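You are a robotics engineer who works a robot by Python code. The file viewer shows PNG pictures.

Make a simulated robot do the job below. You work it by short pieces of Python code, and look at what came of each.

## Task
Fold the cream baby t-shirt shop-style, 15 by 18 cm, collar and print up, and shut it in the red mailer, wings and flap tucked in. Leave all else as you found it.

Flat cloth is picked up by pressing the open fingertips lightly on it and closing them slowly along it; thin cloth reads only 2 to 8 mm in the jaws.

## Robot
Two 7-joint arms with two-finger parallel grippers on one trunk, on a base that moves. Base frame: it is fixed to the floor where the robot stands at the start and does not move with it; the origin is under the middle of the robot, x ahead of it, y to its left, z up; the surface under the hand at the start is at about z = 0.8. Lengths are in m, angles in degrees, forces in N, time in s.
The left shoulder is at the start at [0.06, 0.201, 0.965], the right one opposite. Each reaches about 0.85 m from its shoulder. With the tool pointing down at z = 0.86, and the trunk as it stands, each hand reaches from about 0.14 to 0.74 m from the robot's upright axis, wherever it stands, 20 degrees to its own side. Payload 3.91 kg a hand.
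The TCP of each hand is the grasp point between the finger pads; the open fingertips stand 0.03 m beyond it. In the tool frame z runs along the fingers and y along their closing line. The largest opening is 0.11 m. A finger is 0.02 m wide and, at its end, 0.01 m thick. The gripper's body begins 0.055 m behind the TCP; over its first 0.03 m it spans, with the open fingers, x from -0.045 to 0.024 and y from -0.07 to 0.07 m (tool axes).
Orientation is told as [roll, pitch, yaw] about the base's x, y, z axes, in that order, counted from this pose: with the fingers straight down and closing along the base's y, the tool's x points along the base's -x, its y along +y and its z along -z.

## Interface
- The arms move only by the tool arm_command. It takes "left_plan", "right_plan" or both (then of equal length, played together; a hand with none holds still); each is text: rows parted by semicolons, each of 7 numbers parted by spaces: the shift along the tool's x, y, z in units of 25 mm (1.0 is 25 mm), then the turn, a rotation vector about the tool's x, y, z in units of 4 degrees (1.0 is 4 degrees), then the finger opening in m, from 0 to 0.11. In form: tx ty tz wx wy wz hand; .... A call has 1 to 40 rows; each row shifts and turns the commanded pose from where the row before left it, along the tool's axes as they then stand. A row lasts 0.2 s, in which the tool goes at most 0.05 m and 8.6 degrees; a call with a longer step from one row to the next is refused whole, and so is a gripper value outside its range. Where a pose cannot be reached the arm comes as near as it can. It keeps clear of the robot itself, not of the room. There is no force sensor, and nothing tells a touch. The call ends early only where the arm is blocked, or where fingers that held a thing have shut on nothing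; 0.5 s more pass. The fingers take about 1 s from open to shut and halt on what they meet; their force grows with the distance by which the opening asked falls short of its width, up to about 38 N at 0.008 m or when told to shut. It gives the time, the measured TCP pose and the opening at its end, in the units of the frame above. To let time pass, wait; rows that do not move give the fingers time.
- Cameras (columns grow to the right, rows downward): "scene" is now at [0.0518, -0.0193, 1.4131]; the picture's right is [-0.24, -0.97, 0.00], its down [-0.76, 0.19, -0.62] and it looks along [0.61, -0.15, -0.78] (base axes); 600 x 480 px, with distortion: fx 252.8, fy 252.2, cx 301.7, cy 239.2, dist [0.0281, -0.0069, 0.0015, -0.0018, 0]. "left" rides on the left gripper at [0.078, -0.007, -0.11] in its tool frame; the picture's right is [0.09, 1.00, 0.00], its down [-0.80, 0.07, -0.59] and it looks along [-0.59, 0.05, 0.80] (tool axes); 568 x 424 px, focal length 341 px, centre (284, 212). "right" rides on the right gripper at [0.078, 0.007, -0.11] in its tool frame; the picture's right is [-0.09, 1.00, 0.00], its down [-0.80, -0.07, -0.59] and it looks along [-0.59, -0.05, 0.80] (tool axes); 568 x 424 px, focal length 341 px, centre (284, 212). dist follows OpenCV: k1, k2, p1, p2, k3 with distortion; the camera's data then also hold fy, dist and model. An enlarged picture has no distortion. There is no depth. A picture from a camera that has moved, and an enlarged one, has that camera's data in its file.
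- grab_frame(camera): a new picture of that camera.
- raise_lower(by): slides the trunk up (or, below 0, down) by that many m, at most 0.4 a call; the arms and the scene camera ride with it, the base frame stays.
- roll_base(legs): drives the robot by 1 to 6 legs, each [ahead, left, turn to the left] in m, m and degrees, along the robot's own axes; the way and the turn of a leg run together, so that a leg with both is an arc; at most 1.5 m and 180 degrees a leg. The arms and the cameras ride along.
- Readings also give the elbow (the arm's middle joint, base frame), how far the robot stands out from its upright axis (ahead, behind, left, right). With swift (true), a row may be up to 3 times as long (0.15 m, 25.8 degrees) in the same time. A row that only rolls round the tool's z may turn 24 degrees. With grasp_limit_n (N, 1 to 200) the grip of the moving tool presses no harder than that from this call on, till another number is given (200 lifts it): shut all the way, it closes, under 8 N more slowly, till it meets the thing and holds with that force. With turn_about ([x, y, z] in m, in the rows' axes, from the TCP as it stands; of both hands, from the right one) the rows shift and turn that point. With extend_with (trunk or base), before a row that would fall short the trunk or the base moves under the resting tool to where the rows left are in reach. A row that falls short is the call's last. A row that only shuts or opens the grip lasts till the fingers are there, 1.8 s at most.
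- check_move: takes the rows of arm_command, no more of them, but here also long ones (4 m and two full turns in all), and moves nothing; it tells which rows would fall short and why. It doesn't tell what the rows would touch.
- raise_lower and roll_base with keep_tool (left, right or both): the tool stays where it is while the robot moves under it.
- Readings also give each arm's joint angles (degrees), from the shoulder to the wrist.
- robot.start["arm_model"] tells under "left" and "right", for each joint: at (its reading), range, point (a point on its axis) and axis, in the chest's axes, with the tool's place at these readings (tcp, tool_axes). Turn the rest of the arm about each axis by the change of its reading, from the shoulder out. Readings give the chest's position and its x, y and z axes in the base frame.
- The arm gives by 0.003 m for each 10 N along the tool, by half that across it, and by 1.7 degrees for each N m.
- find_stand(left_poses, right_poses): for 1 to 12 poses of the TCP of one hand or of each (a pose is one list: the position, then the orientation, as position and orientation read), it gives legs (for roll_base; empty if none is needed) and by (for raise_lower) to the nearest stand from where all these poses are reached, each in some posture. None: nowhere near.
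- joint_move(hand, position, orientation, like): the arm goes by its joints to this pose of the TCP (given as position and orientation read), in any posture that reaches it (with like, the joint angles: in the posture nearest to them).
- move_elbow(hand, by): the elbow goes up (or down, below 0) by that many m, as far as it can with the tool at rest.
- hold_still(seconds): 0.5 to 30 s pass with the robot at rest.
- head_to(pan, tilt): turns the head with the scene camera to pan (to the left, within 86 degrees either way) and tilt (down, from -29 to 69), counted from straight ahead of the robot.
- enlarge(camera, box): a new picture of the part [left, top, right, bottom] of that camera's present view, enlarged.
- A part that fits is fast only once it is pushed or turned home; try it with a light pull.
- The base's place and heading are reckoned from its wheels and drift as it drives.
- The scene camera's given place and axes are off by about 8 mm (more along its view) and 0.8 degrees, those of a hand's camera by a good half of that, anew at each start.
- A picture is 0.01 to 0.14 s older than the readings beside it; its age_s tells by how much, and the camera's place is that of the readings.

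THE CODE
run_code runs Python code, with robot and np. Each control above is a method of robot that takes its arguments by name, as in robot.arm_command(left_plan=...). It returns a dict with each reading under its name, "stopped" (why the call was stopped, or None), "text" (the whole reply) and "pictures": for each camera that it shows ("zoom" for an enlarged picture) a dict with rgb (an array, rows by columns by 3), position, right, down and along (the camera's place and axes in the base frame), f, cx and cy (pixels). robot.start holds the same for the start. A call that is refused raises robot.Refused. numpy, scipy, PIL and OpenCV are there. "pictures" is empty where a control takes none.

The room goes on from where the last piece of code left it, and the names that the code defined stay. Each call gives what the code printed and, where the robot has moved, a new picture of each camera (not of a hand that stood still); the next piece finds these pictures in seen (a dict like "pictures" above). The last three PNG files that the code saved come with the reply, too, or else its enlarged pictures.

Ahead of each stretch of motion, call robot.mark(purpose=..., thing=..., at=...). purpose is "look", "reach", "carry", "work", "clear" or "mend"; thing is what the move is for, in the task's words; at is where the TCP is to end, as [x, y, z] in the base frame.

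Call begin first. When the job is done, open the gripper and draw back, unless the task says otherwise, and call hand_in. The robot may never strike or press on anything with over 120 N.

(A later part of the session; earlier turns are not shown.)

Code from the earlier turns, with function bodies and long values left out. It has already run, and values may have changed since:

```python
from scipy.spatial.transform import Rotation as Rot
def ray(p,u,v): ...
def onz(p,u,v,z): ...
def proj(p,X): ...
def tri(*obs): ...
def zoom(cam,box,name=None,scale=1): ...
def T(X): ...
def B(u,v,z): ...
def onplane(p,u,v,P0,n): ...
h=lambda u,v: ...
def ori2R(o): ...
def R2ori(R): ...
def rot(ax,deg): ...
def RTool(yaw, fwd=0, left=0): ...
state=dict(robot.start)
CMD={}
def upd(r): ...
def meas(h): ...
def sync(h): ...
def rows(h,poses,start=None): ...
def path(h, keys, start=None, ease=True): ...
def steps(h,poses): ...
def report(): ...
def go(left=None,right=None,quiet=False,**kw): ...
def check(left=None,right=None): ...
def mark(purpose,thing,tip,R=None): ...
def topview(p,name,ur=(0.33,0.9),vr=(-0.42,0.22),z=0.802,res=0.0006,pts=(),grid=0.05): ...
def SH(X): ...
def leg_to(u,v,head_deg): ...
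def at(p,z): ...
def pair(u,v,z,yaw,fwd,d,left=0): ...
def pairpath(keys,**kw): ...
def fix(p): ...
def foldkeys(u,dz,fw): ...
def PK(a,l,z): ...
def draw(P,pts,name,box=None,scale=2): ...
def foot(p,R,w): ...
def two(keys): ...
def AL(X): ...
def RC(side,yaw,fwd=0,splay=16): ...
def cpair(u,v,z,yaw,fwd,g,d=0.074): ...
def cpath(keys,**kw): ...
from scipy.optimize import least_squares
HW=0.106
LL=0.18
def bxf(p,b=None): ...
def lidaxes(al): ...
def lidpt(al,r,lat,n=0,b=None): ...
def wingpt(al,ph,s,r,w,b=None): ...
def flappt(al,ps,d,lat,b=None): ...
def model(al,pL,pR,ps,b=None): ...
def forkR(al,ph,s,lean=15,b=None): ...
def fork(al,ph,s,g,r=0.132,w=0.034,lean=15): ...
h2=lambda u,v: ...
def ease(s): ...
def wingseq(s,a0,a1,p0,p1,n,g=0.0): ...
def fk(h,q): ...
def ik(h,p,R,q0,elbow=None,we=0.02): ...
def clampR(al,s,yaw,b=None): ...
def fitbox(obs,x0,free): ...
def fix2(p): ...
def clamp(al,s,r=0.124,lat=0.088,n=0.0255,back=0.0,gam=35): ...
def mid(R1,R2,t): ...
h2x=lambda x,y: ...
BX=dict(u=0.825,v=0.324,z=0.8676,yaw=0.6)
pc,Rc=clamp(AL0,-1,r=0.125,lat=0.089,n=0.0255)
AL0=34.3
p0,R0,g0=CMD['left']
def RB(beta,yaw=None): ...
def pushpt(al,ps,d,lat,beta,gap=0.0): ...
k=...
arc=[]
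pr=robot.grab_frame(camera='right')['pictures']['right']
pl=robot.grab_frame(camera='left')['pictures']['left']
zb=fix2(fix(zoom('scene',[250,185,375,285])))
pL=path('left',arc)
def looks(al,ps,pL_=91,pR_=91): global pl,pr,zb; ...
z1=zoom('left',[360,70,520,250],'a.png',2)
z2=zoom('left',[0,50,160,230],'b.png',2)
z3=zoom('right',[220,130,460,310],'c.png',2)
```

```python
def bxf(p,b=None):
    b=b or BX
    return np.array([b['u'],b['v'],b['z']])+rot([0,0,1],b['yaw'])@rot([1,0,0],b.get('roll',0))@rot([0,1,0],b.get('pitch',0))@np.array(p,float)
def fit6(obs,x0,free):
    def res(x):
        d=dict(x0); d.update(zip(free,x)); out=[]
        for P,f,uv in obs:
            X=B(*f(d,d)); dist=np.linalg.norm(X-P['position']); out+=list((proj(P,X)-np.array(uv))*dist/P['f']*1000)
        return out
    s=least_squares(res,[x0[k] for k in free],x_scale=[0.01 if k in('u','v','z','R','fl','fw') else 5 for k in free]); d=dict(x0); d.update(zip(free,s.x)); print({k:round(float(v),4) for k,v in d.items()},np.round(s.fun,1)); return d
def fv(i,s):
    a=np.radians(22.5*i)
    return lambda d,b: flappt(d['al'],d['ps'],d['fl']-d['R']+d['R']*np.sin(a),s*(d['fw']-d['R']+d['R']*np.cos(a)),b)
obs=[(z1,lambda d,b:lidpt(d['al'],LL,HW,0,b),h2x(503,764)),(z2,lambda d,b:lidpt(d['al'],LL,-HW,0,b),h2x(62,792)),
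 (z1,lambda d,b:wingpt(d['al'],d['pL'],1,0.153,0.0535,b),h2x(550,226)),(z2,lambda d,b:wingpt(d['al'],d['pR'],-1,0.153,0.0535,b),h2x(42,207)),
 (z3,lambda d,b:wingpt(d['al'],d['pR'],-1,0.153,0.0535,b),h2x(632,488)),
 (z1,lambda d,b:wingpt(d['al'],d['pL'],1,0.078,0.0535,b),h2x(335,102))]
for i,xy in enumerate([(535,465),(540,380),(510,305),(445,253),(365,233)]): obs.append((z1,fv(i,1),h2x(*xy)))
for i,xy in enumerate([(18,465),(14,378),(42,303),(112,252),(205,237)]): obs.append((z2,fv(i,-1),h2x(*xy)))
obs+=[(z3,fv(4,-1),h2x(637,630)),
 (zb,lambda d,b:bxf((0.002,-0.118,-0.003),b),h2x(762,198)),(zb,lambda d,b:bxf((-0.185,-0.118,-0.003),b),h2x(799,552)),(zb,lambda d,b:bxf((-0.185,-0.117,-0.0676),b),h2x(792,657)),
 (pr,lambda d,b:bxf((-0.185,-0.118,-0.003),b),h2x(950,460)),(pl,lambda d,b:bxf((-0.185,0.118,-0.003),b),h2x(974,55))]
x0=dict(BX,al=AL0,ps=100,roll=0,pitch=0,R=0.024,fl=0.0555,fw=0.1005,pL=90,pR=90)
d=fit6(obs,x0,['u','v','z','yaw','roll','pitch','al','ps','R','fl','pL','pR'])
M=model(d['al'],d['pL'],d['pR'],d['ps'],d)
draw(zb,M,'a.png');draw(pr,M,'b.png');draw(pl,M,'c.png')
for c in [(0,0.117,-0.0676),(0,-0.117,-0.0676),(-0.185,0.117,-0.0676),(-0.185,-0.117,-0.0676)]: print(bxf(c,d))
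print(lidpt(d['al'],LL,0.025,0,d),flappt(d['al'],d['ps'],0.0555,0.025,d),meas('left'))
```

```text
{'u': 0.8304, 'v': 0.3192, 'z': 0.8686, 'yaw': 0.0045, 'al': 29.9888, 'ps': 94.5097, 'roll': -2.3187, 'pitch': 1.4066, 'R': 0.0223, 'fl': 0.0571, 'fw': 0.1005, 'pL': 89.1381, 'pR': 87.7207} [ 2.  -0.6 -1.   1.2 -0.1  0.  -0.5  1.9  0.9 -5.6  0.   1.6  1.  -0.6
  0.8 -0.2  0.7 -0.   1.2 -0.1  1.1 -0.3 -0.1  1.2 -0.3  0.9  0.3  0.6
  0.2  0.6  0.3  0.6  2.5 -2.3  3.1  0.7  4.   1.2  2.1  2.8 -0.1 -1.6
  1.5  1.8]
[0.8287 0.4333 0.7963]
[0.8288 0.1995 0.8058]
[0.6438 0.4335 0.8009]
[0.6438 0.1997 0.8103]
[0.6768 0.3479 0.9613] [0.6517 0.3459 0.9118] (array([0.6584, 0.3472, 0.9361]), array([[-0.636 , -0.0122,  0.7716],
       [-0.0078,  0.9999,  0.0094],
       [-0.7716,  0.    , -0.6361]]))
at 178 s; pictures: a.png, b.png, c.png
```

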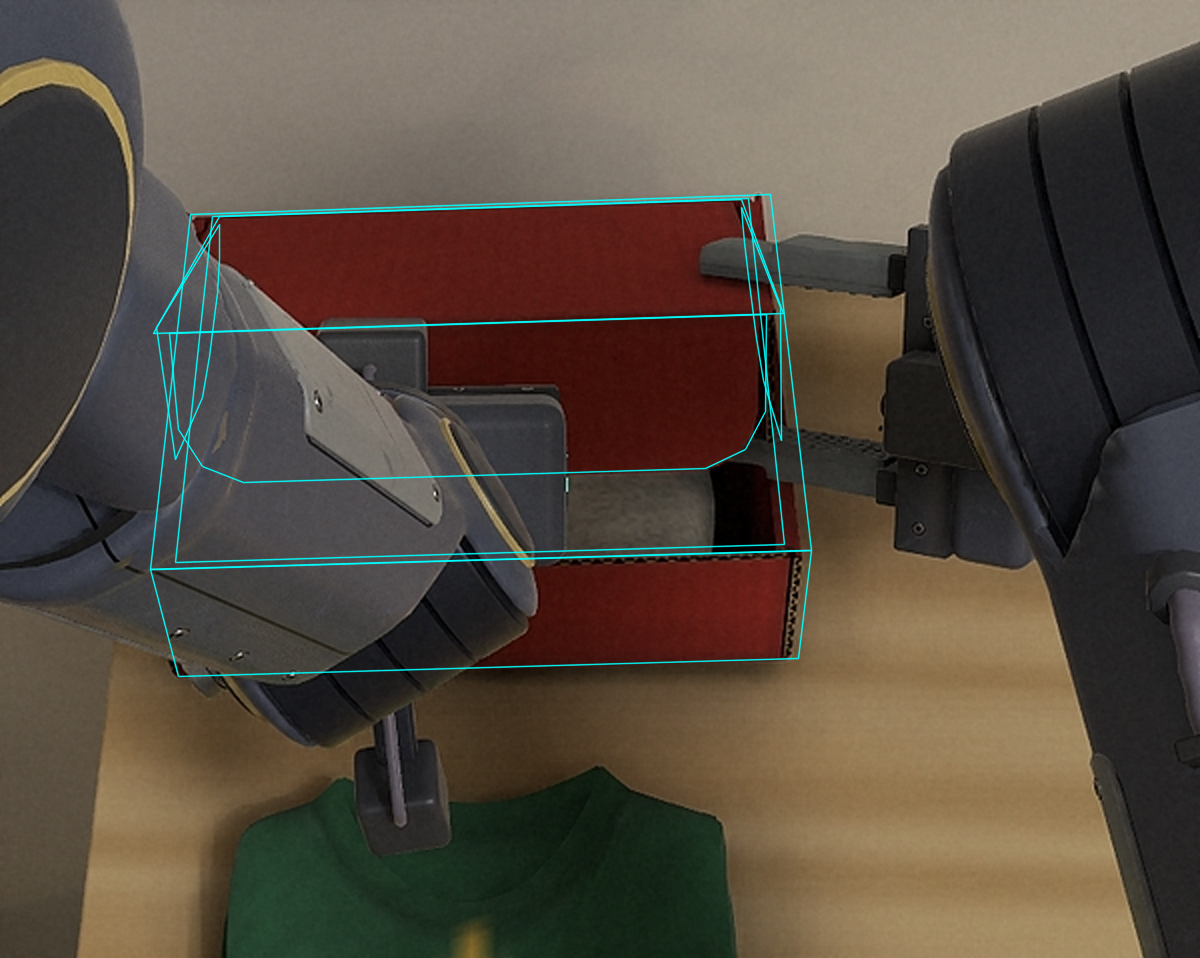

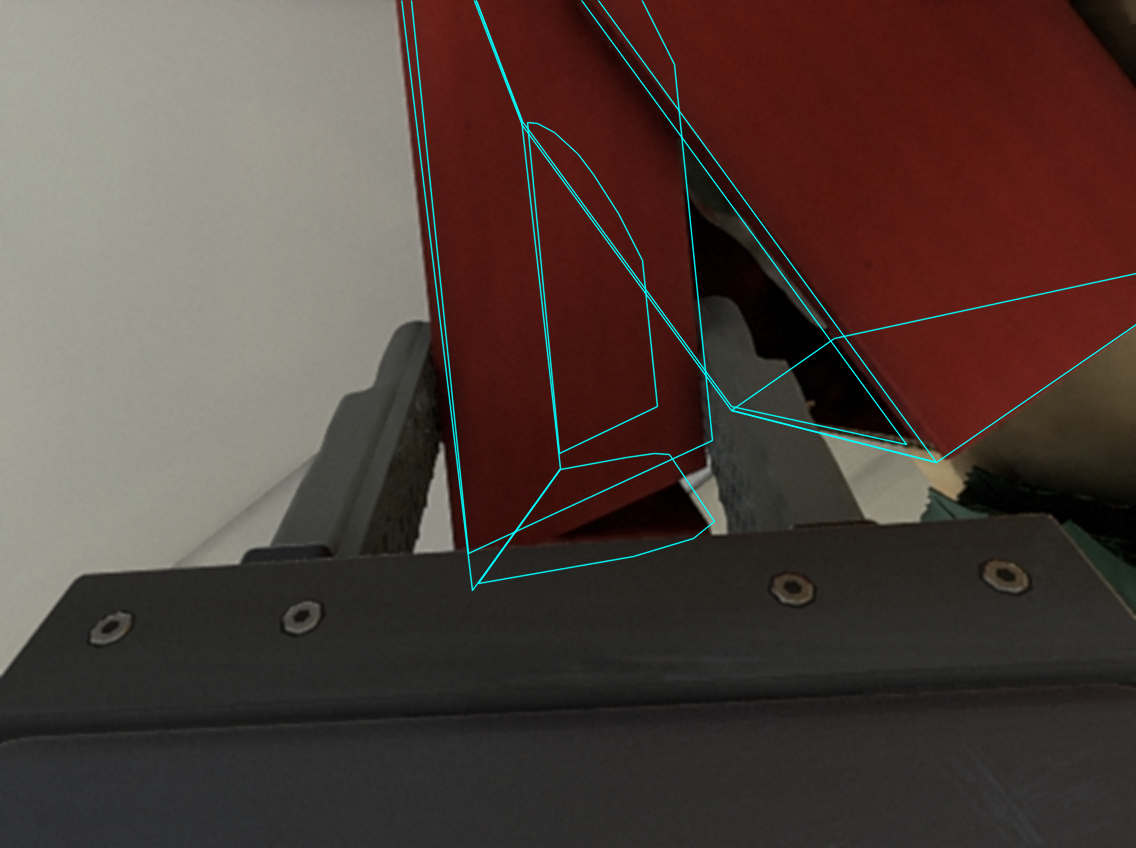

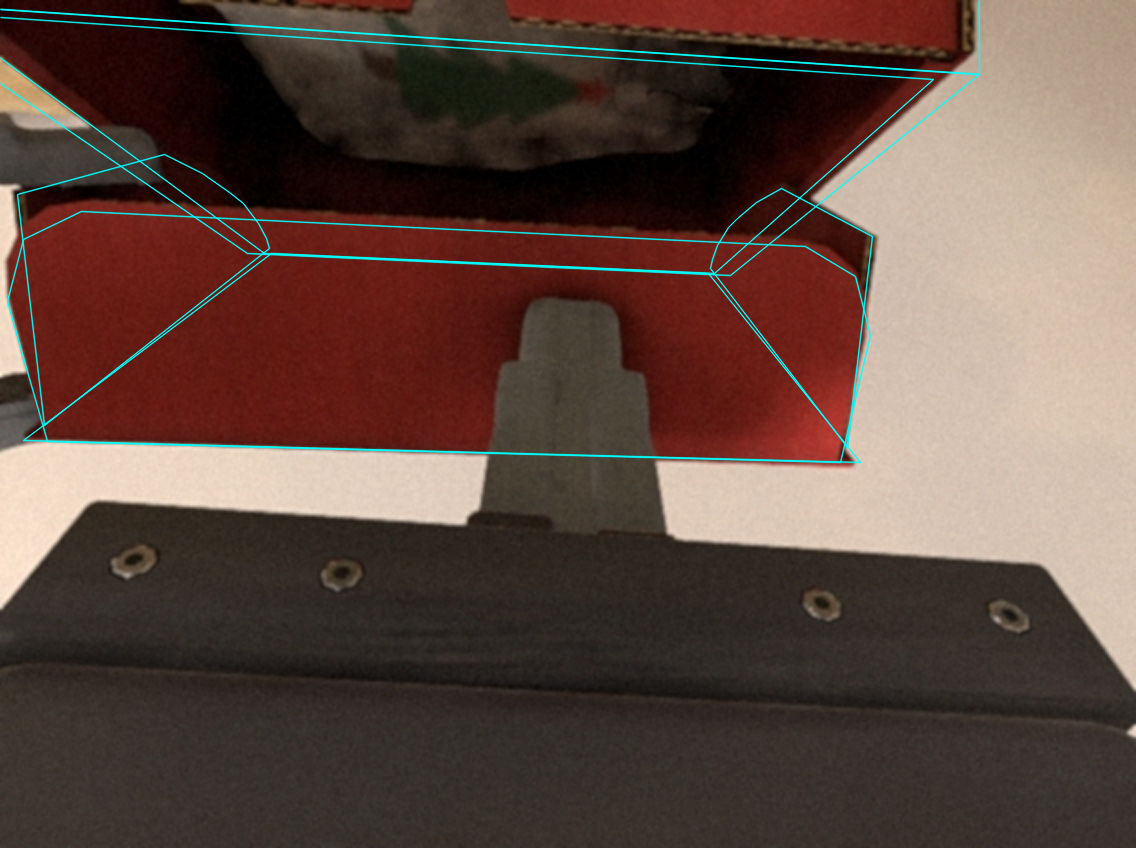

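```python
v_=CMD['left'][0][1]
pL=path('left',[(2,(0.659,v_,0.941),RB(41),0.0),(4,(0.641,v_,0.955),RB(48),0.0)])
check(left=pL)
mark('mend','mailer flap',pL[-1][0],pL[-1][1])
go(left=pL)
looks(AL0,65)
```

```text
L (6, np.float64(0.0076), np.float64(2.36))
every row is in reach
t 179.3
left tip [0.6403 0.3468 0.9567] err [-0.0007 -0.0005  0.0017] rot err [-0.1 -0.2  0.2] grip 0.0 q [-53.4, 52.4, -37.9, 105.4, 93.2, -8.1, -66.5] elbow [0.28 0.38 1.37]
right tip [0.7076 0.2332 0.9186] err [-0.0005 -0.0006  0.0021] rot err [ 0.3 -0.3 -0.1] grip 0.0551 q [-17.9, 74.5, -52.6, 82.2, -62.6, -83.3, -19.2] elbow [0.43 0.17 1.22]
at 179 s; pictures: scene, left, a.png, b.png, c.png
```

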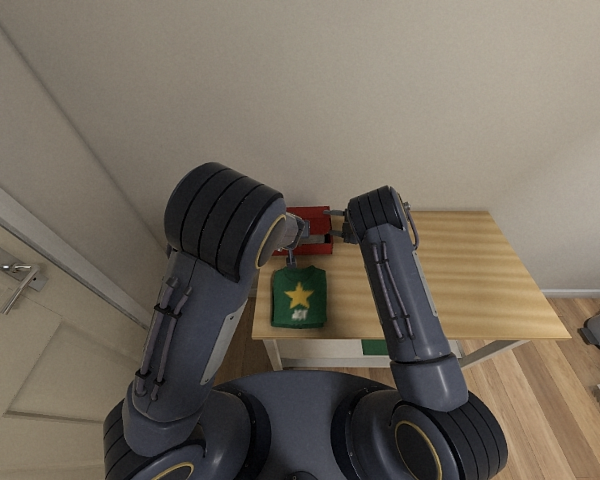

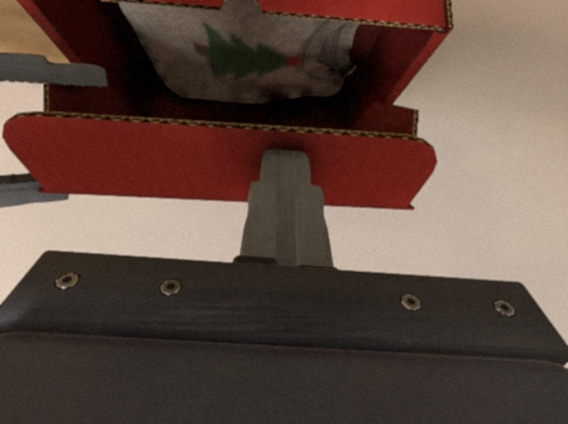

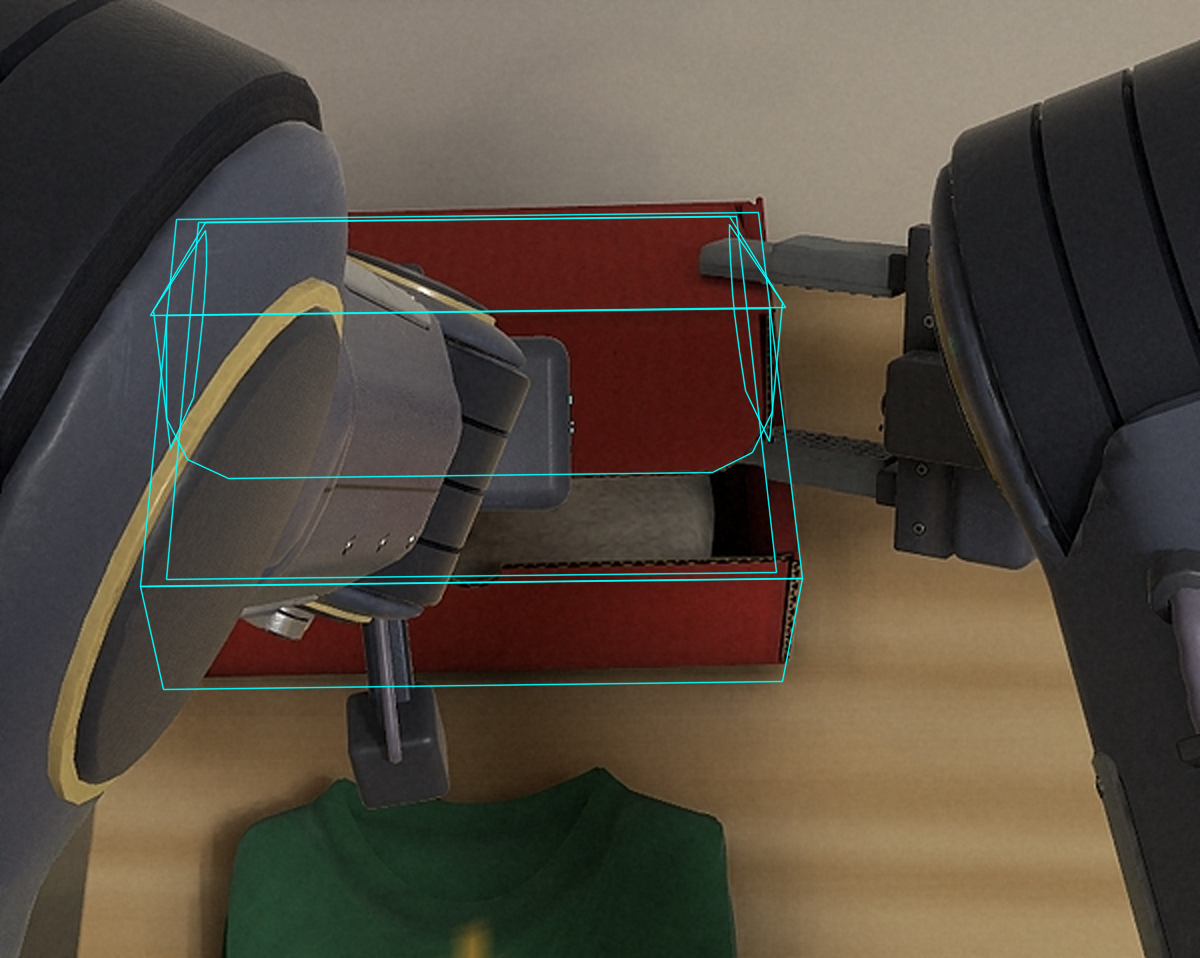

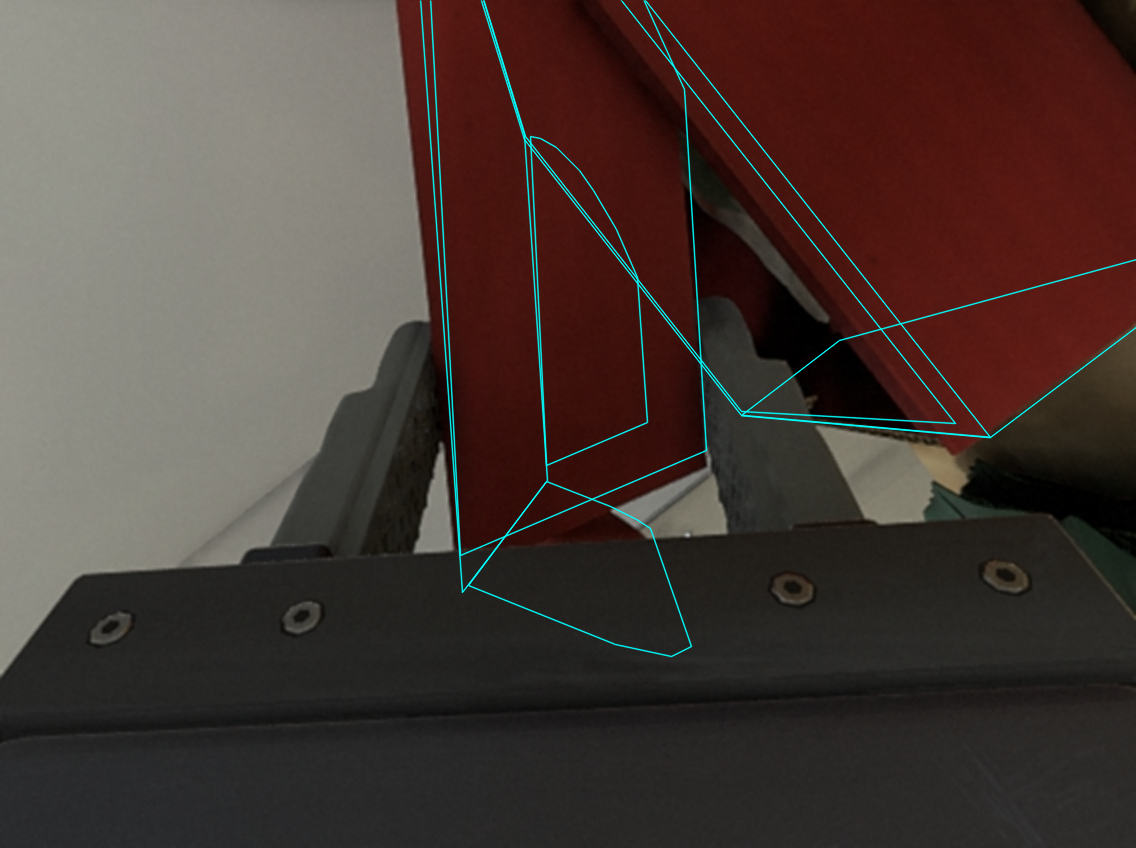

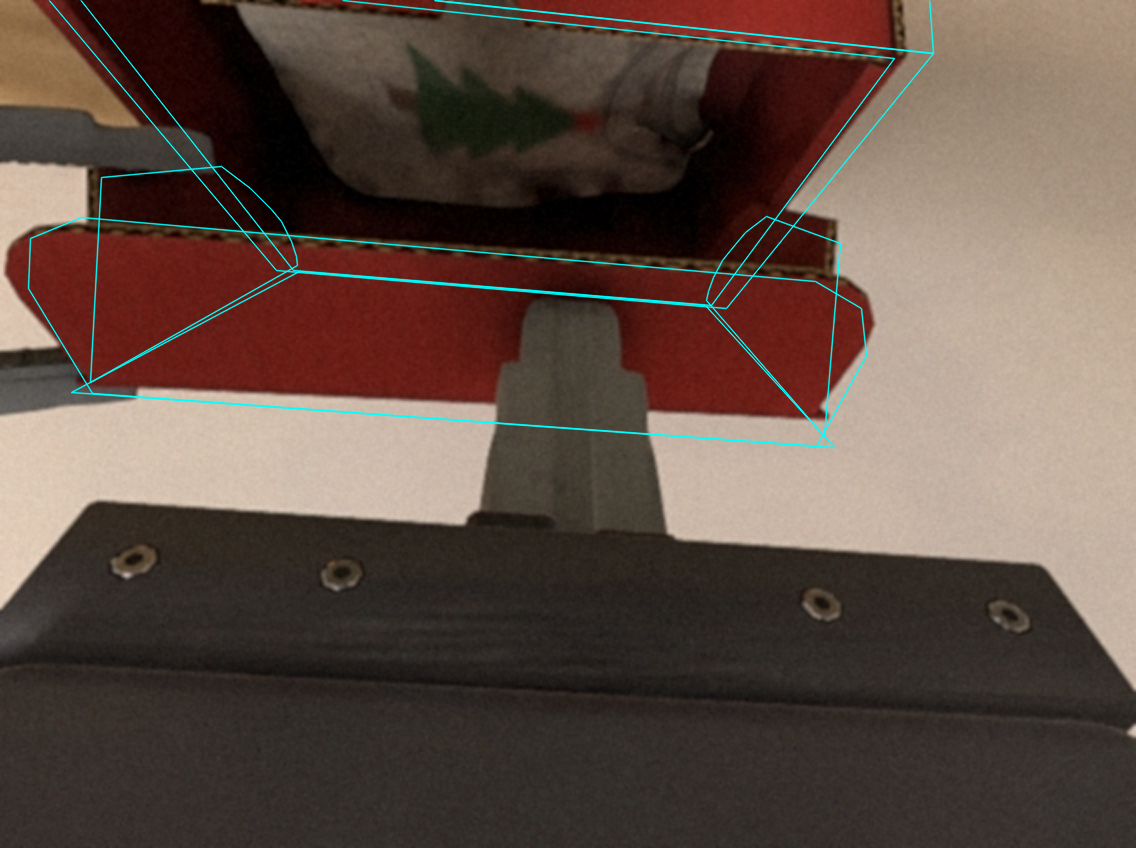

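```python
z1=zoom('left',[340,70,500,220],'a.png',2)
z2=zoom('left',[0,60,160,210],'b.png',2)
z3=zoom('left',[230,110,340,200],'c.png',2)
```

```text
at 179 s; pictures: a.png, b.png, c.png
```

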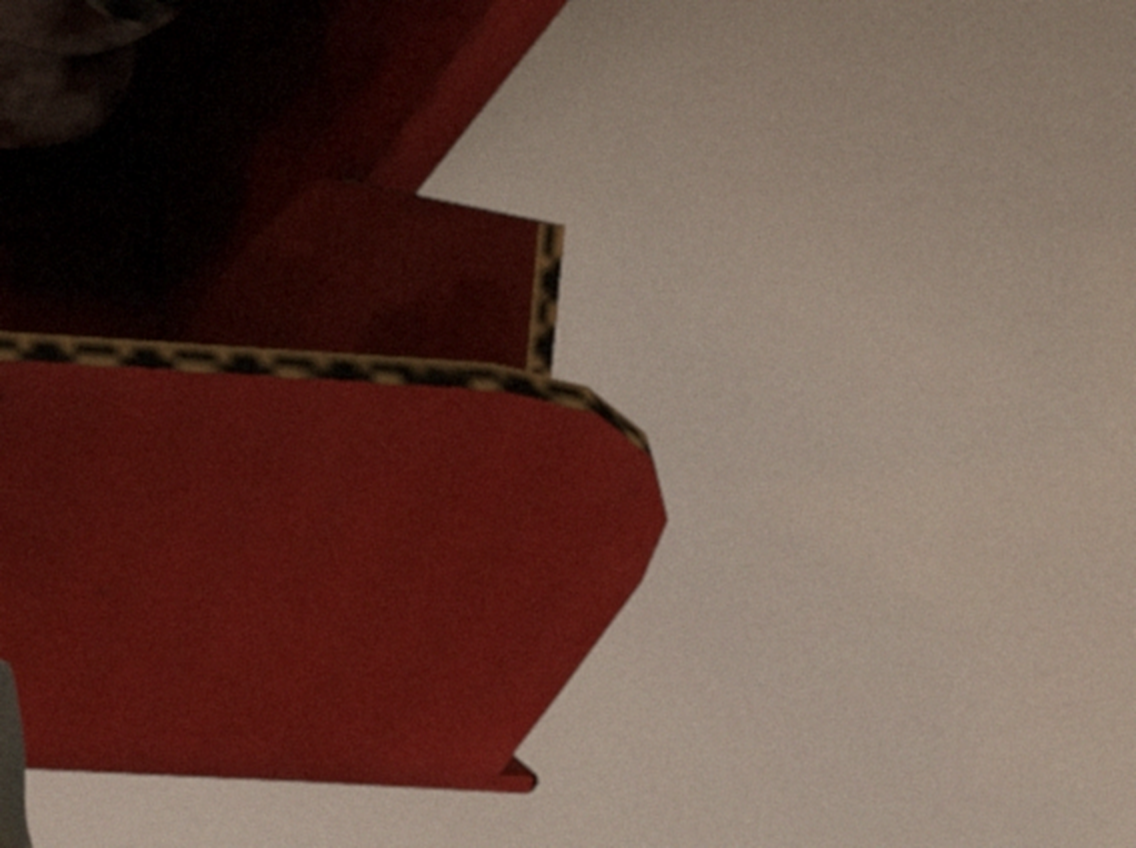

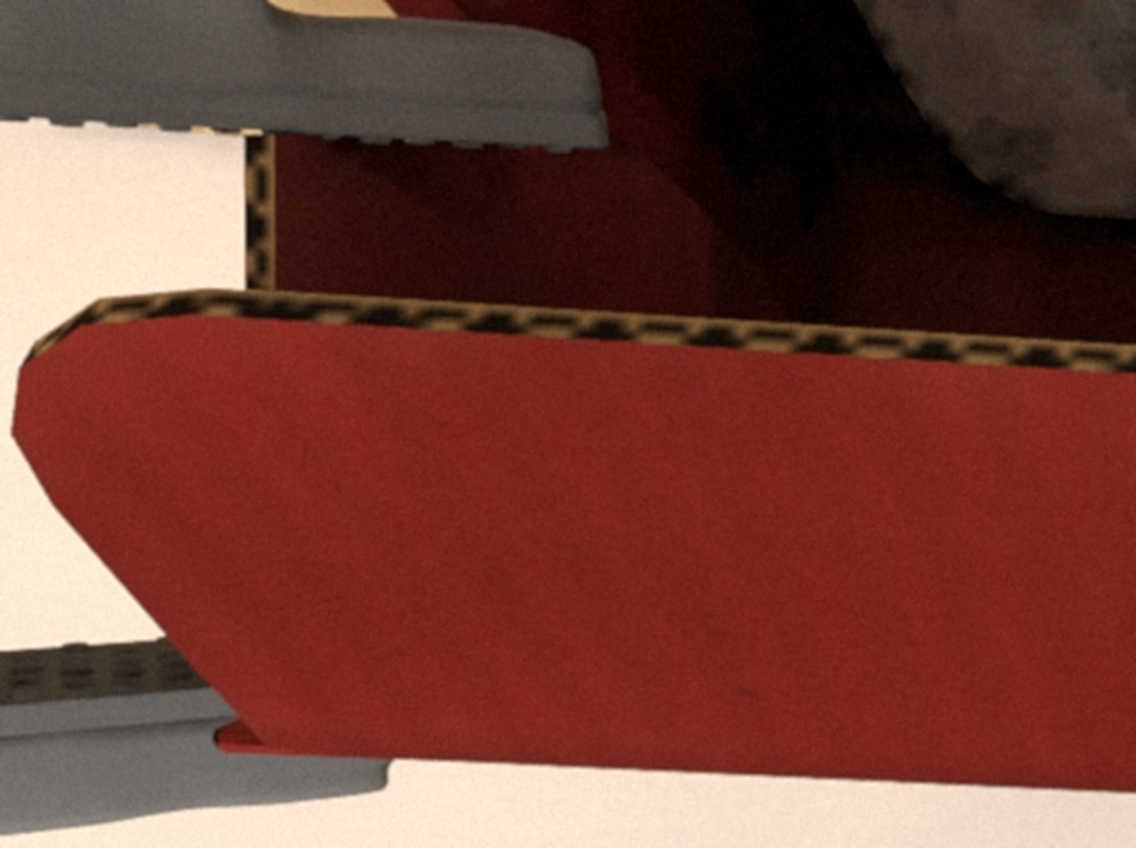

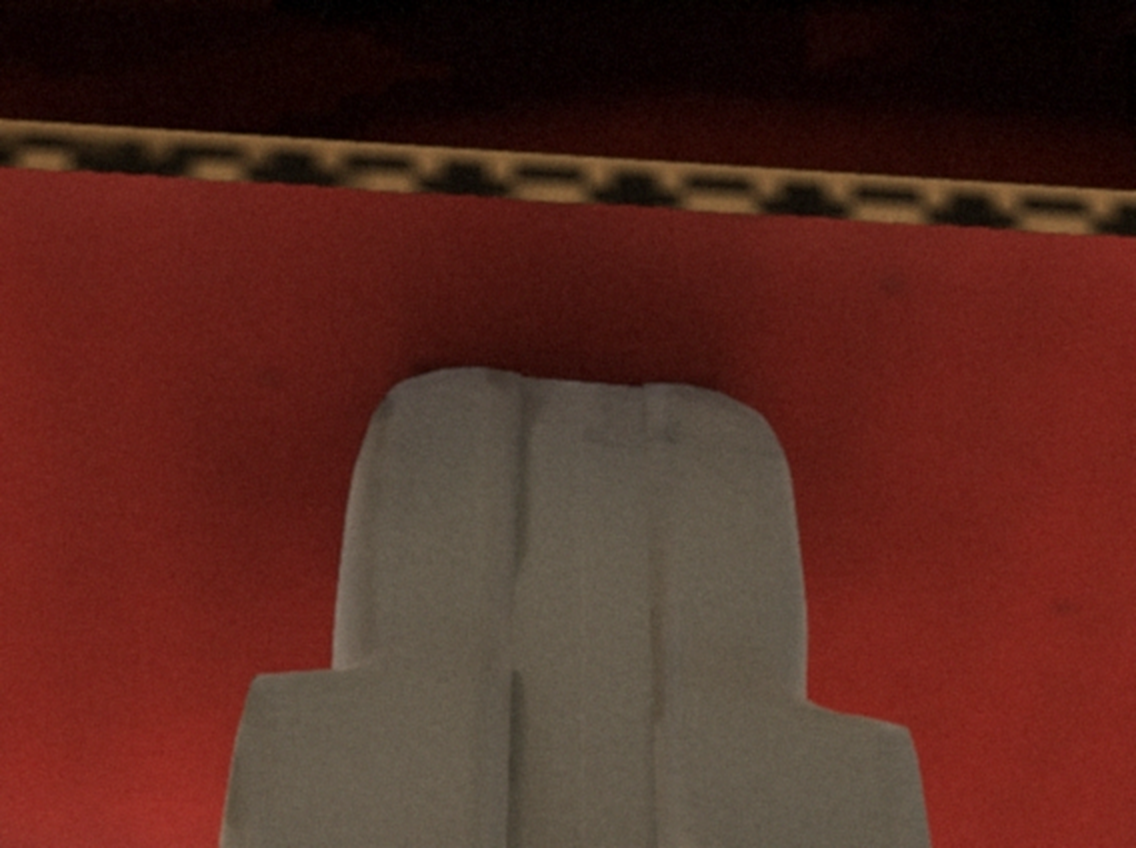

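```python
def fvo(i,s):
    f=fv(i,s)
    def g(d,b):
        return f(d,b)+(flappt(d['al'],d['ps']-90,0.0015,0,b)-flappt(d['al'],0,0,0,b))
    return g
obs=[(z1,lambda d,b:lidpt(d['al'],LL,HW,0,b),h2x(533,780)),(z2,lambda d,b:lidpt(d['al'],LL,-HW,0,b),h2x(220,740)),
 (z1,lambda d,b:wingpt(d['al'],d['pL'],1,0.155,0.0535,b),h2x(552,224)),(z2,lambda d,b:wingpt(d['al'],d['pR'],-1,0.155,0.0535,b),h2x(260,134)),
 (pr,lambda d,b:wingpt(d['al'],d['pR'],-1,0.155,0.0535,b),h2x(705,466))]
for i,xy in enumerate([(642,580),(666,518),(648,452),(590,409),(488,392)]): obs.append((z1,fvo(i,1),h2x(*xy)))
for i,xy in enumerate([(52,503),(13,433),(22,368),(85,323),(195,315)]): obs.append((z2,fvo(i,-1),h2x(*xy)))
obs+=[(zb,lambda d,b:bxf((0.002,-0.116,-0.003),b),h2x(762,202)),(zb,lambda d,b:bxf((-0.185,-0.116,-0.003),b),h2x(799,556)),(zb,lambda d,b:bxf((-0.185,-0.116,-0.0676),b),h2x(792,662)),
 (pr,lambda d,b:bxf((-0.185,-0.116,-0.003),b),h2x(956,455)),(pl,lambda d,b:bxf((-0.185,0.116,-0.003),b),h2x(903,55))]
x0=dict(d,ps=60)
d=fit6(obs,x0,['u','v','z','yaw','roll','pitch','al','ps','R','fl','pL','pR'])
for c in [(0,0.117,-0.0676),(0,-0.117,-0.0676),(-0.185,0.117,-0.0676),(-0.185,-0.117,-0.0676)]: print(bxf(c,d))
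def flapcoords(X,d):
    o=flappt(d['al'],0,0,0,d); f=flappt(d['al'],d['ps'],1,0,d)-o; m=flappt(d['al'],d['ps']-90,1,0,d)-o; l=flappt(d['al'],0,0,1,d)-o
    return np.array([(X-o)@f,(X-o)@l,(X-o)@m])
p,R=meas('left')
print('crease',lidpt(d['al'],LL,0.025,0,d))
for s in(1,-1): print(flapcoords(p+s*0.01*R[:,0],d))
```

```text
{'u': 0.8291, 'v': 0.3196, 'z': 0.869, 'yaw': 0.0214, 'al': 30.4499, 'ps': 54.9984, 'roll': -2.0021, 'pitch': 1.2834, 'R': 0.0216, 'fl': 0.0548, 'fw': 0.1005, 'pL': 89.8687, 'pR': 90.0406} [ 1.8  0.2 -2.3  0.8 -0.   0.2 -0.3  1.8  1.6 -3.4  0.1 -0.3  0.2 -0.6
  0.3 -0.2  0.2 -0.6  0.9 -0.9  0.1  1.1  0.   0.5  0.2  0.3  0.2  0.4
 -0.   0.1  0.8  0.3  1.8  1.5  0.5  2.4 -0.7 -1.8  0.7  1.9]
[0.8275 0.4342 0.7974]
[0.8276 0.2003 0.8055]
[0.6426 0.4343 0.8015]
[0.6427 0.2004 0.8097]
crease [0.676  0.3478 0.9627]
[0.0447 0.0243 0.0053]
[0.0258 0.0241 0.0118]
at 179 s; pictures: none, as the robot has not moved
```

```python
qR=np.array(state['right_joint angles']); eR=T(np.array(state['right_elbow']))
BF=dict(u=0.828,v=0.3205,z=0.8676,yaw=0.0)
def RP(az,dn,roll):
    a=np.radians(az);t=np.radians(dn); z=np.array([np.cos(a)*np.cos(t),np.sin(a)*np.cos(t),-np.sin(t)])
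    Rm=Rot.align_vectors([z],[Rc[:,2]])[0].as_matrix()@Rc
    return rot(z,roll)@Rm
for az in (45,60,75):
  for dn in (45,55,65):
    for roll in (-30,0,30,60):
        R=RP(az,dn,roll); out=[]
        for al in (31,0):
            p=lidpt(al,0.135,0.01,-0.008,BF); q,err,el=ik('right',p,R,qR,eR,0.002)
            e,nn=lidaxes(al)
            body=min(((p-0.085*R[:,2]+x*R[:,0]+y*R[:,1])-lidpt(al,0,0,0,BF))@(-nn) for x in(-0.045,0.024) for y in(-0.07,0.07))
            cam=p-0.14*R[:,2]+0.078*R[:,0]
            out.append((q.round().astype(int).tolist(),round(err,4),round(body,3),cam.round(2).tolist()))
        print(az,dn,roll,round(np.degrees(Rot.from_matrix(R@Rc.T).magnitude())),out)
```

```text
45 45 -30 42 [([-47, 74, -64, 84, -76, -51, -18], np.float64(0.0), np.float64(-0.04), [0.71, 0.21, 1.05]), ([-44, 77, -56, 89, -66, -47, -32], np.float64(0.0), np.float64(0.014), [0.68, 0.21, 0.98])]
45 45 0 29 [([-46, 72, -61, 84, -78, -49, 12], np.float64(0.0), np.float64(-0.03), [0.68, 0.2, 1.02]), ([-42, 74, -51, 89, -68, -44, -4], np.float64(0.0), np.float64(0.016), [0.66, 0.2, 0.96])]
45 45 30 42 [([-45, 71, -59, 84, -79, -47, 41], np.float64(0.0), np.float64(-0.031), [0.65, 0.2, 1.0]), ([-39, 72, -47, 89, -70, -40, 24], np.float64(0.0), np.float64(0.024), [0.63, 0.2, 0.93])]
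45 45 60 66 [([-44, 70, -57, 84, -80, -46, 71], np.float64(0.0), np.float64(-0.016), [0.62, 0.21, 0.99]), ([-37, 70, -43, 89, -72, -37, 52], np.float64(0.0), np.float64(0.043), [0.59, 0.21, 0.92])]
45 55 -30 48 [([-49, 79, -72, 76, -88, -57, -1], np.float64(0.0), np.float64(-0.022), [0.72, 0.23, 1.07]), ([-47, 80, -62, 82, -82, -48, -13], np.float64(0.0), np.float64(0.033), [0.7, 0.23, 1.0])]
45 55 0 38 [([-49, 78, -71, 76, -88, -56, 29], np.float64(0.0), np.float64(-0.014), [0.7, 0.21, 1.04]), ([-46, 79, -61, 82, -83, -47, 17], np.float64(0.0), np.float64(0.035), [0.67, 0.21, 0.98])]
45 55 30 48 [([-48, 78, -71, 76, -89, -56, 59], np.float64(0.0), np.float64(-0.014), [0.66, 0.2, 1.02]), ([-46, 79, -60, 82, -84, -46, 47], np.float64(0.0), np.float64(0.041), [0.64, 0.2, 0.96])]
45 55 60 70 [([-48, 78, -71, 76, -89, -56, 89], np.float64(0.0), np.float64(-0.002), [0.63, 0.22, 1.01]), ([-46, 78, -59, 82, -85, -46, 77], np.float64(0.0), np.float64(0.057), [0.6, 0.22, 0.95])]
45 65 -30 56 [([-48, 83, -79, 66, -97, -66, 11], np.float64(0.0), np.float64(-0.004), [0.74, 0.25, 1.08]), ([-48, 86, -71, 74, -94, -56, 3], np.float64(0.0), np.float64(0.052), [0.72, 0.25, 1.01])]
45 65 0 47 [([-48, 84, -80, 66, -96, -66, 41], np.float64(0.0), np.float64(0.001), [0.71, 0.22, 1.06]), ([-49, 86, -71, 74, -93, -57, 33], np.float64(0.0), np.float64(0.054), [0.69, 0.22, 0.99])]
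45 65 30 56 [([-48, 84, -80, 66, -95, -66, 71], np.float64(0.0), np.float64(0.003), [0.67, 0.21, 1.05]), ([-49, 86, -71, 74, -93, -57, 63], np.float64(0.0), np.float64(0.058), [0.65, 0.21, 0.98])]
45 65 60 75 [([-48, 85, -81, 66, -95, -67, 101], np.float64(0.0), np.float64(0.011), [0.64, 0.23, 1.04]), ([-49, 86, -72, 74, -93, -57, 93], np.float64(0.0), np.float64(0.069), [0.61, 0.23, 0.97])]
60 45 -30 40 [([-40, 75, -64, 76, -81, -64, -16], np.float64(0.0), np.float64(-0.031), [0.74, 0.21, 1.04]), ([-38, 78, -58, 81, -75, -59, -27], np.float64(0.0), np.float64(0.018), [0.71, 0.21, 0.98])]
60 45 0 26 [([-40, 74, -63, 76, -82, -63, 14], np.float64(0.0), np.float64(-0.02), [0.71, 0.19, 1.02]), ([-37, 77, -55, 81, -77, -57, 2], np.float64(0.0), np.float64(0.017), [0.69, 0.19, 0.95])]
60 45 30 40 [([-40, 74, -62, 76, -83, -62, 44], np.float64(0.0), np.float64(-0.022), [0.68, 0.18, 1.0]), ([-36, 76, -54, 81, -78, -56, 32], np.float64(0.0), np.float64(0.028), [0.65, 0.18, 0.93])]
60 45 60 65 [([-39, 73, -61, 76, -84, -62, 74], np.float64(0.0), np.float64(-0.007), [0.64, 0.2, 0.99]), ([-36, 75, -52, 81, -79, -55, 62], np.float64(0.0), np.float64(0.05), [0.62, 0.2, 0.92])]
60 55 -30 47 [([-43, 79, -71, 69, -90, -66, -3], np.float64(0.0), np.float64(-0.014), [0.74, 0.22, 1.06]), ([-42, 81, -63, 76, -86, -59, -13], np.float64(0.0), np.float64(0.037), [0.72, 0.22, 0.99])]
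60 55 0 36 [([-43, 79, -71, 69, -90, -66, 27], np.float64(0.0), np.float64(-0.005), [0.72, 0.2, 1.04]), ([-42, 81, -63, 76, -86, -58, 17], np.float64(0.0), np.float64(0.036), [0.7, 0.2, 0.97])]
60 55 30 47 [([-43, 79, -71, 69, -90, -66, 57], np.float64(0.0), np.float64(-0.006), [0.68, 0.19, 1.02]), ([-41, 80, -62, 76, -87, -58, 47], np.float64(0.0), np.float64(0.045), [0.66, 0.19, 0.95])]
60 55 60 69 [([-43, 79, -71, 69, -90, -66, 87], np.float64(0.0), np.float64(0.006), [0.65, 0.2, 1.01]), ([-41, 80, -62, 76, -87, -58, 77], np.float64(0.0), np.float64(0.063), [0.62, 0.2, 0.95])]
60 65 -30 55 [([-43, 83, -77, 61, -97, -72, 9], np.float64(0.0), np.float64(0.003), [0.76, 0.24, 1.07]), ([-44, 85, -70, 69, -95, -63, 1], np.float64(0.0), np.float64(0.055), [0.73, 0.24, 1.0])]
60 65 0 46 [([-43, 83, -78, 61, -96, -72, 39], np.float64(0.0), np.float64(0.008), [0.73, 0.22, 1.06]), ([-44, 86, -71, 69, -94, -63, 31], np.float64(0.0), np.float64(0.054), [0.71, 0.22, 0.99])]
60 65 30 55 [([-43, 83, -79, 61, -96, -72, 69], np.float64(0.0), np.float64(0.01), [0.69, 0.21, 1.04]), ([-44, 86, -71, 69, -94, -64, 61], np.float64(0.0), np.float64(0.061), [0.67, 0.21, 0.97])]
60 65 60 74 [([-43, 84, -79, 61, -95, -73, 99], np.float64(0.0), np.float64(0.019), [0.65, 0.22, 1.04]), ([-44, 86, -72, 69, -93, -64, 91], np.float64(0.0), np.float64(0.074), [0.63, 0.22, 0.97])]
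75 45 -30 41 [([-33, 78, -65, 64, -86, -76, -12], np.float64(0.0), np.float64(-0.02), [0.76, 0.21, 1.04]), ([-32, 81, -60, 70, -83, -71, -22], np.float64(0.0), np.float64(0.017), [0.74, 0.21, 0.97])]
75 45 0 29 [([-33, 78, -65, 64, -86, -75, 18], np.float64(0.0), np.float64(-0.009), [0.74, 0.19, 1.01]), ([-32, 81, -59, 70, -83, -70, 8], np.float64(0.0), np.float64(0.018), [0.72, 0.19, 0.94])]
75 45 30 41 [([-33, 77, -64, 64, -87, -75, 48], np.float64(0.0), np.float64(-0.011), [0.71, 0.18, 0.99]), ([-32, 80, -58, 70, -84, -70, 38], np.float64(0.0), np.float64(0.033), [0.68, 0.18, 0.92])]
75 45 60 66 [([-33, 77, -64, 64, -87, -75, 78], np.float64(0.0), np.float64(0.005), [0.67, 0.18, 0.99]), ([-32, 80, -57, 70, -85, -69, 68], np.float64(0.0), np.float64(0.045), [0.64, 0.18, 0.92])]
75 55 -30 48 [([-36, 80, -71, 60, -92, -76, -2], np.float64(0.0), np.float64(-0.004), [0.77, 0.22, 1.05]), ([-37, 83, -65, 67, -90, -69, -11], np.float64(0.0), np.float64(0.036), [0.74, 0.22, 0.98])]
75 55 0 38 [([-36, 80, -71, 60, -92, -76, 28], np.float64(0.0), np.float64(0.006), [0.74, 0.2, 1.03]), ([-37, 83, -65, 67, -90, -69, 19], np.float64(0.0), np.float64(0.038), [0.72, 0.2, 0.96])]
75 55 30 48 [([-37, 80, -71, 60, -92, -76, 58], np.float64(0.0), np.float64(0.004), [0.71, 0.19, 1.02]), ([-37, 83, -65, 67, -90, -69, 49], np.float64(0.0), np.float64(0.05), [0.68, 0.19, 0.95])]
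75 55 60 70 [([-37, 80, -71, 60, -92, -76, 88], np.float64(0.0), np.float64(0.017), [0.67, 0.19, 1.01]), ([-37, 83, -65, 67, -90, -69, 79], np.float64(0.0), np.float64(0.058), [0.65, 0.19, 0.95])]
75 65 -30 56 [([-38, 83, -77, 53, -98, -79, 9], np.float64(0.0), np.float64(0.012), [0.77, 0.24, 1.07]), ([-40, 86, -71, 62, -96, -71, 1], np.float64(0.0), np.float64(0.054), [0.75, 0.24, 1.0])]
75 65 0 47 [([-38, 83, -78, 53, -97, -79, 39], np.float64(0.0), np.float64(0.018), [0.75, 0.21, 1.05]), ([-40, 86, -71, 62, -96, -71, 31], np.float64(0.0), np.float64(0.056), [0.72, 0.21, 0.98])]
75 65 30 56 [([-38, 84, -78, 53, -97, -79, 69], np.float64(0.0), np.float64(0.018), [0.71, 0.2, 1.04]), ([-40, 87, -72, 62, -95, -71, 61], np.float64(0.0), np.float64(0.065), [0.69, 0.2, 0.97])]
75 65 60 75 [([-38, 84, -79, 53, -96, -80, 99], np.float64(0.0), np.float64(0.027), [0.67, 0.21, 1.04]), ([-40, 87, -72, 62, -95, -72, 91], np.float64(0.0), np.float64(0.07), [0.65, 0.21, 0.97])]
at 179 s; pictures: none, as the robot has not moved
```

```python
def lowcorner(R,al,b):
    # offset from tip centre to the closed fingertips' corner nearest the lid
    nn=rot([0,0,1],b['yaw'])@lidaxes(al)[1]
    return max((x*R[:,0]+y*R[:,1] for x in(-0.0085,0.0085) for y in(-0.008,0.008)),key=lambda c:c@nn)
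def presspt(al,r,lat,R,gap=0.0,b=None):
    b=b or BX
    return lidpt(al,r,lat,-0.0015-gap,b)-lowcorner(R,al,b)
for az,dn,roll in [(80,55,55),(85,52,60),(90,48,60),(80,50,75)]:
    R=RP(az,dn,roll); print(az,dn,roll,round(np.degrees(Rot.from_matrix(R@Rc.T).magnitude())),R.round(2).tolist())
    for al in (34,31,15,0):
        p=presspt(al,0.14,0.005,R,b=BF); q,err,el=ik('right',p,R,qR,eR,0.002); e,nn=lidaxes(al)
        body=min(((p-0.085*R[:,2]+x*R[:,0]+y*R[:,1])-lidpt(al,0,0,0,BF))@(-nn) for x in(-0.045,0.024) for y in(-0.07,0.07))
        print('  ',al,p.round(3),lowcorner(R,al,BF).round(4),q.round(),round(err,4),el.round(2),round(body,3),(p-0.14*R[:,2]+0.078*R[:,0]).round(2))
```

```text
80 55 55 67 [[-0.25, -0.96, 0.1], [-0.78, 0.26, 0.56], [-0.57, 0.06, -0.82]]
   34 [0.723 0.33  0.951] [-0.0098 -0.0045 -0.0043] [-33.  81. -72.  53. -92. -81.  86.] 0.0 [0.4  0.27 1.22] 0.015 [0.69 0.19 1.02]
   31 [0.719 0.33  0.945] [-0.0098 -0.0045 -0.0043] [-34.  81. -72.  55. -92. -80.  85.] 0.0 [0.4  0.27 1.22] 0.02 [0.69 0.19 1.02]
   15 [0.703 0.33  0.91 ] [-0.0098 -0.0045 -0.0043] [-35.  82. -69.  61. -92. -76.  79.] 0.0 [0.4  0.28 1.21] 0.045 [0.67 0.19 0.98]
   0 [0.682 0.334 0.874] [ 0.0056 -0.0087 -0.0054] [-36.  83. -65.  67. -91. -72.  74.] 0.0 [0.4  0.29 1.21] 0.058 [0.65 0.19 0.94]
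85 52 60 70 [[-0.31, -0.95, 0.05], [-0.74, 0.27, 0.61], [-0.6, 0.15, -0.79]]
   34 [0.723 0.33  0.951] [-0.0102 -0.0041 -0.0039] [-30.  81. -71.  49. -91. -84.  90.] 0.0 [0.41 0.25 1.21] 0.019 [0.69 0.19 1.01]
   31 [0.719 0.33  0.945] [-0.0102 -0.0041 -0.0039] [-31.  81. -70.  51. -91. -83.  88.] 0.0 [0.41 0.25 1.21] 0.024 [0.69 0.19 1.01]
   15 [0.703 0.33  0.909] [-0.0102 -0.0041 -0.0039] [-32.  83. -67.  57. -91. -80.  83.] 0.0 [0.41 0.26 1.21] 0.048 [0.67 0.19 0.97]
   0 [0.683 0.334 0.875] [ 0.005  -0.0085 -0.0063] [-33.  83. -64.  64. -90. -76.  77.] 0.0 [0.41 0.27 1.2 ] 0.05 [0.65 0.19 0.94]
90 48 60 70 [[-0.28, -0.96, 0.0], [-0.71, 0.21, 0.67], [-0.64, 0.18, -0.74]]
   34 [0.723 0.33  0.951] [-0.01   -0.0044 -0.004 ] [-26.  82. -68.  45. -90. -87.  88.] 0.0 [0.43 0.23 1.2 ] 0.019 [0.7  0.18 1.  ]
   31 [0.719 0.33  0.945] [-0.01   -0.0044 -0.004 ] [-27.  82. -68.  47. -90. -87.  87.] 0.0 [0.42 0.24 1.2 ] 0.024 [0.7  0.18 1.  ]
   15 [0.703 0.33  0.909] [-0.01   -0.0044 -0.004 ] [-28.  83. -66.  53. -90. -84.  81.] 0.0 [0.42 0.25 1.2 ] 0.047 [0.68 0.18 0.96]
   0 [0.683 0.333 0.876] [ 0.0053 -0.0077 -0.0069] [-30.  84. -63.  60. -90. -80.  76.] 0.0 [0.42 0.26 1.19] 0.043 [0.66 0.18 0.93]
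80 50 75 82 [[-0.54, -0.83, 0.11], [-0.61, 0.48, 0.63], [-0.58, 0.28, -0.77]]
   34 [0.724 0.327 0.95 ] [-0.0113 -0.0013 -0.0027] [-31.  80. -69.  55. -90. -80. 101.] 0.0 [0.41 0.25 1.22] 0.023 [0.67 0.19 1.01]
   31 [0.72  0.327 0.944] [-0.0113 -0.0013 -0.0027] [-32.  80. -68.  56. -90. -80. 100.] 0.0 [0.41 0.26 1.22] 0.029 [0.66 0.19 1.01]
   15 [0.691 0.335 0.912] [ 0.002  -0.009  -0.0071] [-35.  80. -65.  66. -90. -75.  93.] 0.0 [0.4  0.27 1.23] 0.048 [0.63 0.2  0.97]
   0 [0.686 0.335 0.876] [ 0.002  -0.009  -0.0071] [-34.  82. -62.  67. -89. -72.  89.] 0.0 [0.4  0.27 1.21] 0.04 [0.63 0.2  0.94]
at 179 s; pictures: none, as the robot has not moved
```

```python
Rp=RP(85,52,60)
pc,Rc,_=CMD['right']
def Bpath(Rp,al=33,gap=0.006,r=0.14,lat=0.005):
    pe=presspt(al,r,lat,Rp,gap,BF)
    keys=[(3,pc-0.040*Rc[:,2],Rc,0.076),(4,(0.695,0.178,0.975),mid(Rc,Rp,0.3),0.076),(3,(0.715,0.235,0.985),mid(Rc,Rp,0.65),0.0),(4,pe+[0.004,-0.012,0.010],Rp,0.0),(2,pe,Rp,0.0)]
    P=[(pc,Rc,0.076)]+path('right',keys,start=(pc,Rc,0.076))
    return [(p,R,0.076 if i<5 else 0.0) for i,(p,R,g) in enumerate(P)]
pB=Bpath(Rp)
check(right=pB)
p=presspt(20,0.14,0.005,Rp,b=BF)
for tgt in [(0.41,0.25,1.2),(0.40,0.18,1.24),(0.41,0.1,1.24),(0.43,0.04,1.18),(0.43,0.02,1.1)]:
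    q,err,el=ik('right',p,Rp,qR,np.array(tgt),0.02); print(tgt,q.round(),round(err,4),el.round(2))
qL=np.array(state['left_joint angles'])
for tgt in [(0.33,0.41,1.35),(0.33,0.5,1.35),(0.33,0.58,1.3),(0.34,0.64,1.2)]:
    q,err,el=ik('left',np.array([0.642,0.34,0.878]),RB(42),qL,np.array(tgt),0.02); print(tgt,q.round(),round(err,4),el.round(2))
```

```text
R (17, np.float64(0.0264), np.float64(8.83))
every row is in reach
(0.41, 0.25, 1.2) [-32.  82. -68.  56. -91. -81.  84.] 0.0 [0.41 0.26 1.21]
(0.4, 0.18, 1.24) [ -24.   71.  -40.   56. -119.  -67.   88.] 0.0 [0.42 0.2  1.25]
(0.41, 0.1, 1.24) [ -11.   66.   -9.   56. -149.  -57.   99.] 0.0 [0.43 0.12 1.25]
(0.43, 0.04, 1.18) [  -5.   66.    5.   56. -164.  -54.  106.] 0.0 [0.43 0.09 1.24]
(0.43, 0.02, 1.1) [  -5.   66.    5.   56. -164.  -54.  106.] 0.0001 [0.43 0.09 1.24]
(0.33, 0.41, 1.35) [-39.  61. -20. 106.  47. -29. -23.] 0.0 [0.36 0.4  1.32]
(0.33, 0.5, 1.35) [-25.  59.  -3. 106.  51. -39. -38.] 0.0 [0.39 0.46 1.31]
(0.33, 0.58, 1.3) [-10.  60.  16. 106.  50. -50. -52.] 0.0 [0.42 0.53 1.28]
(0.34, 0.64, 1.2) [  9.  69.  40. 106.  45. -66. -68.] 0.0 [0.44 0.6  1.2 ]
at 179 s; pictures: scene
```

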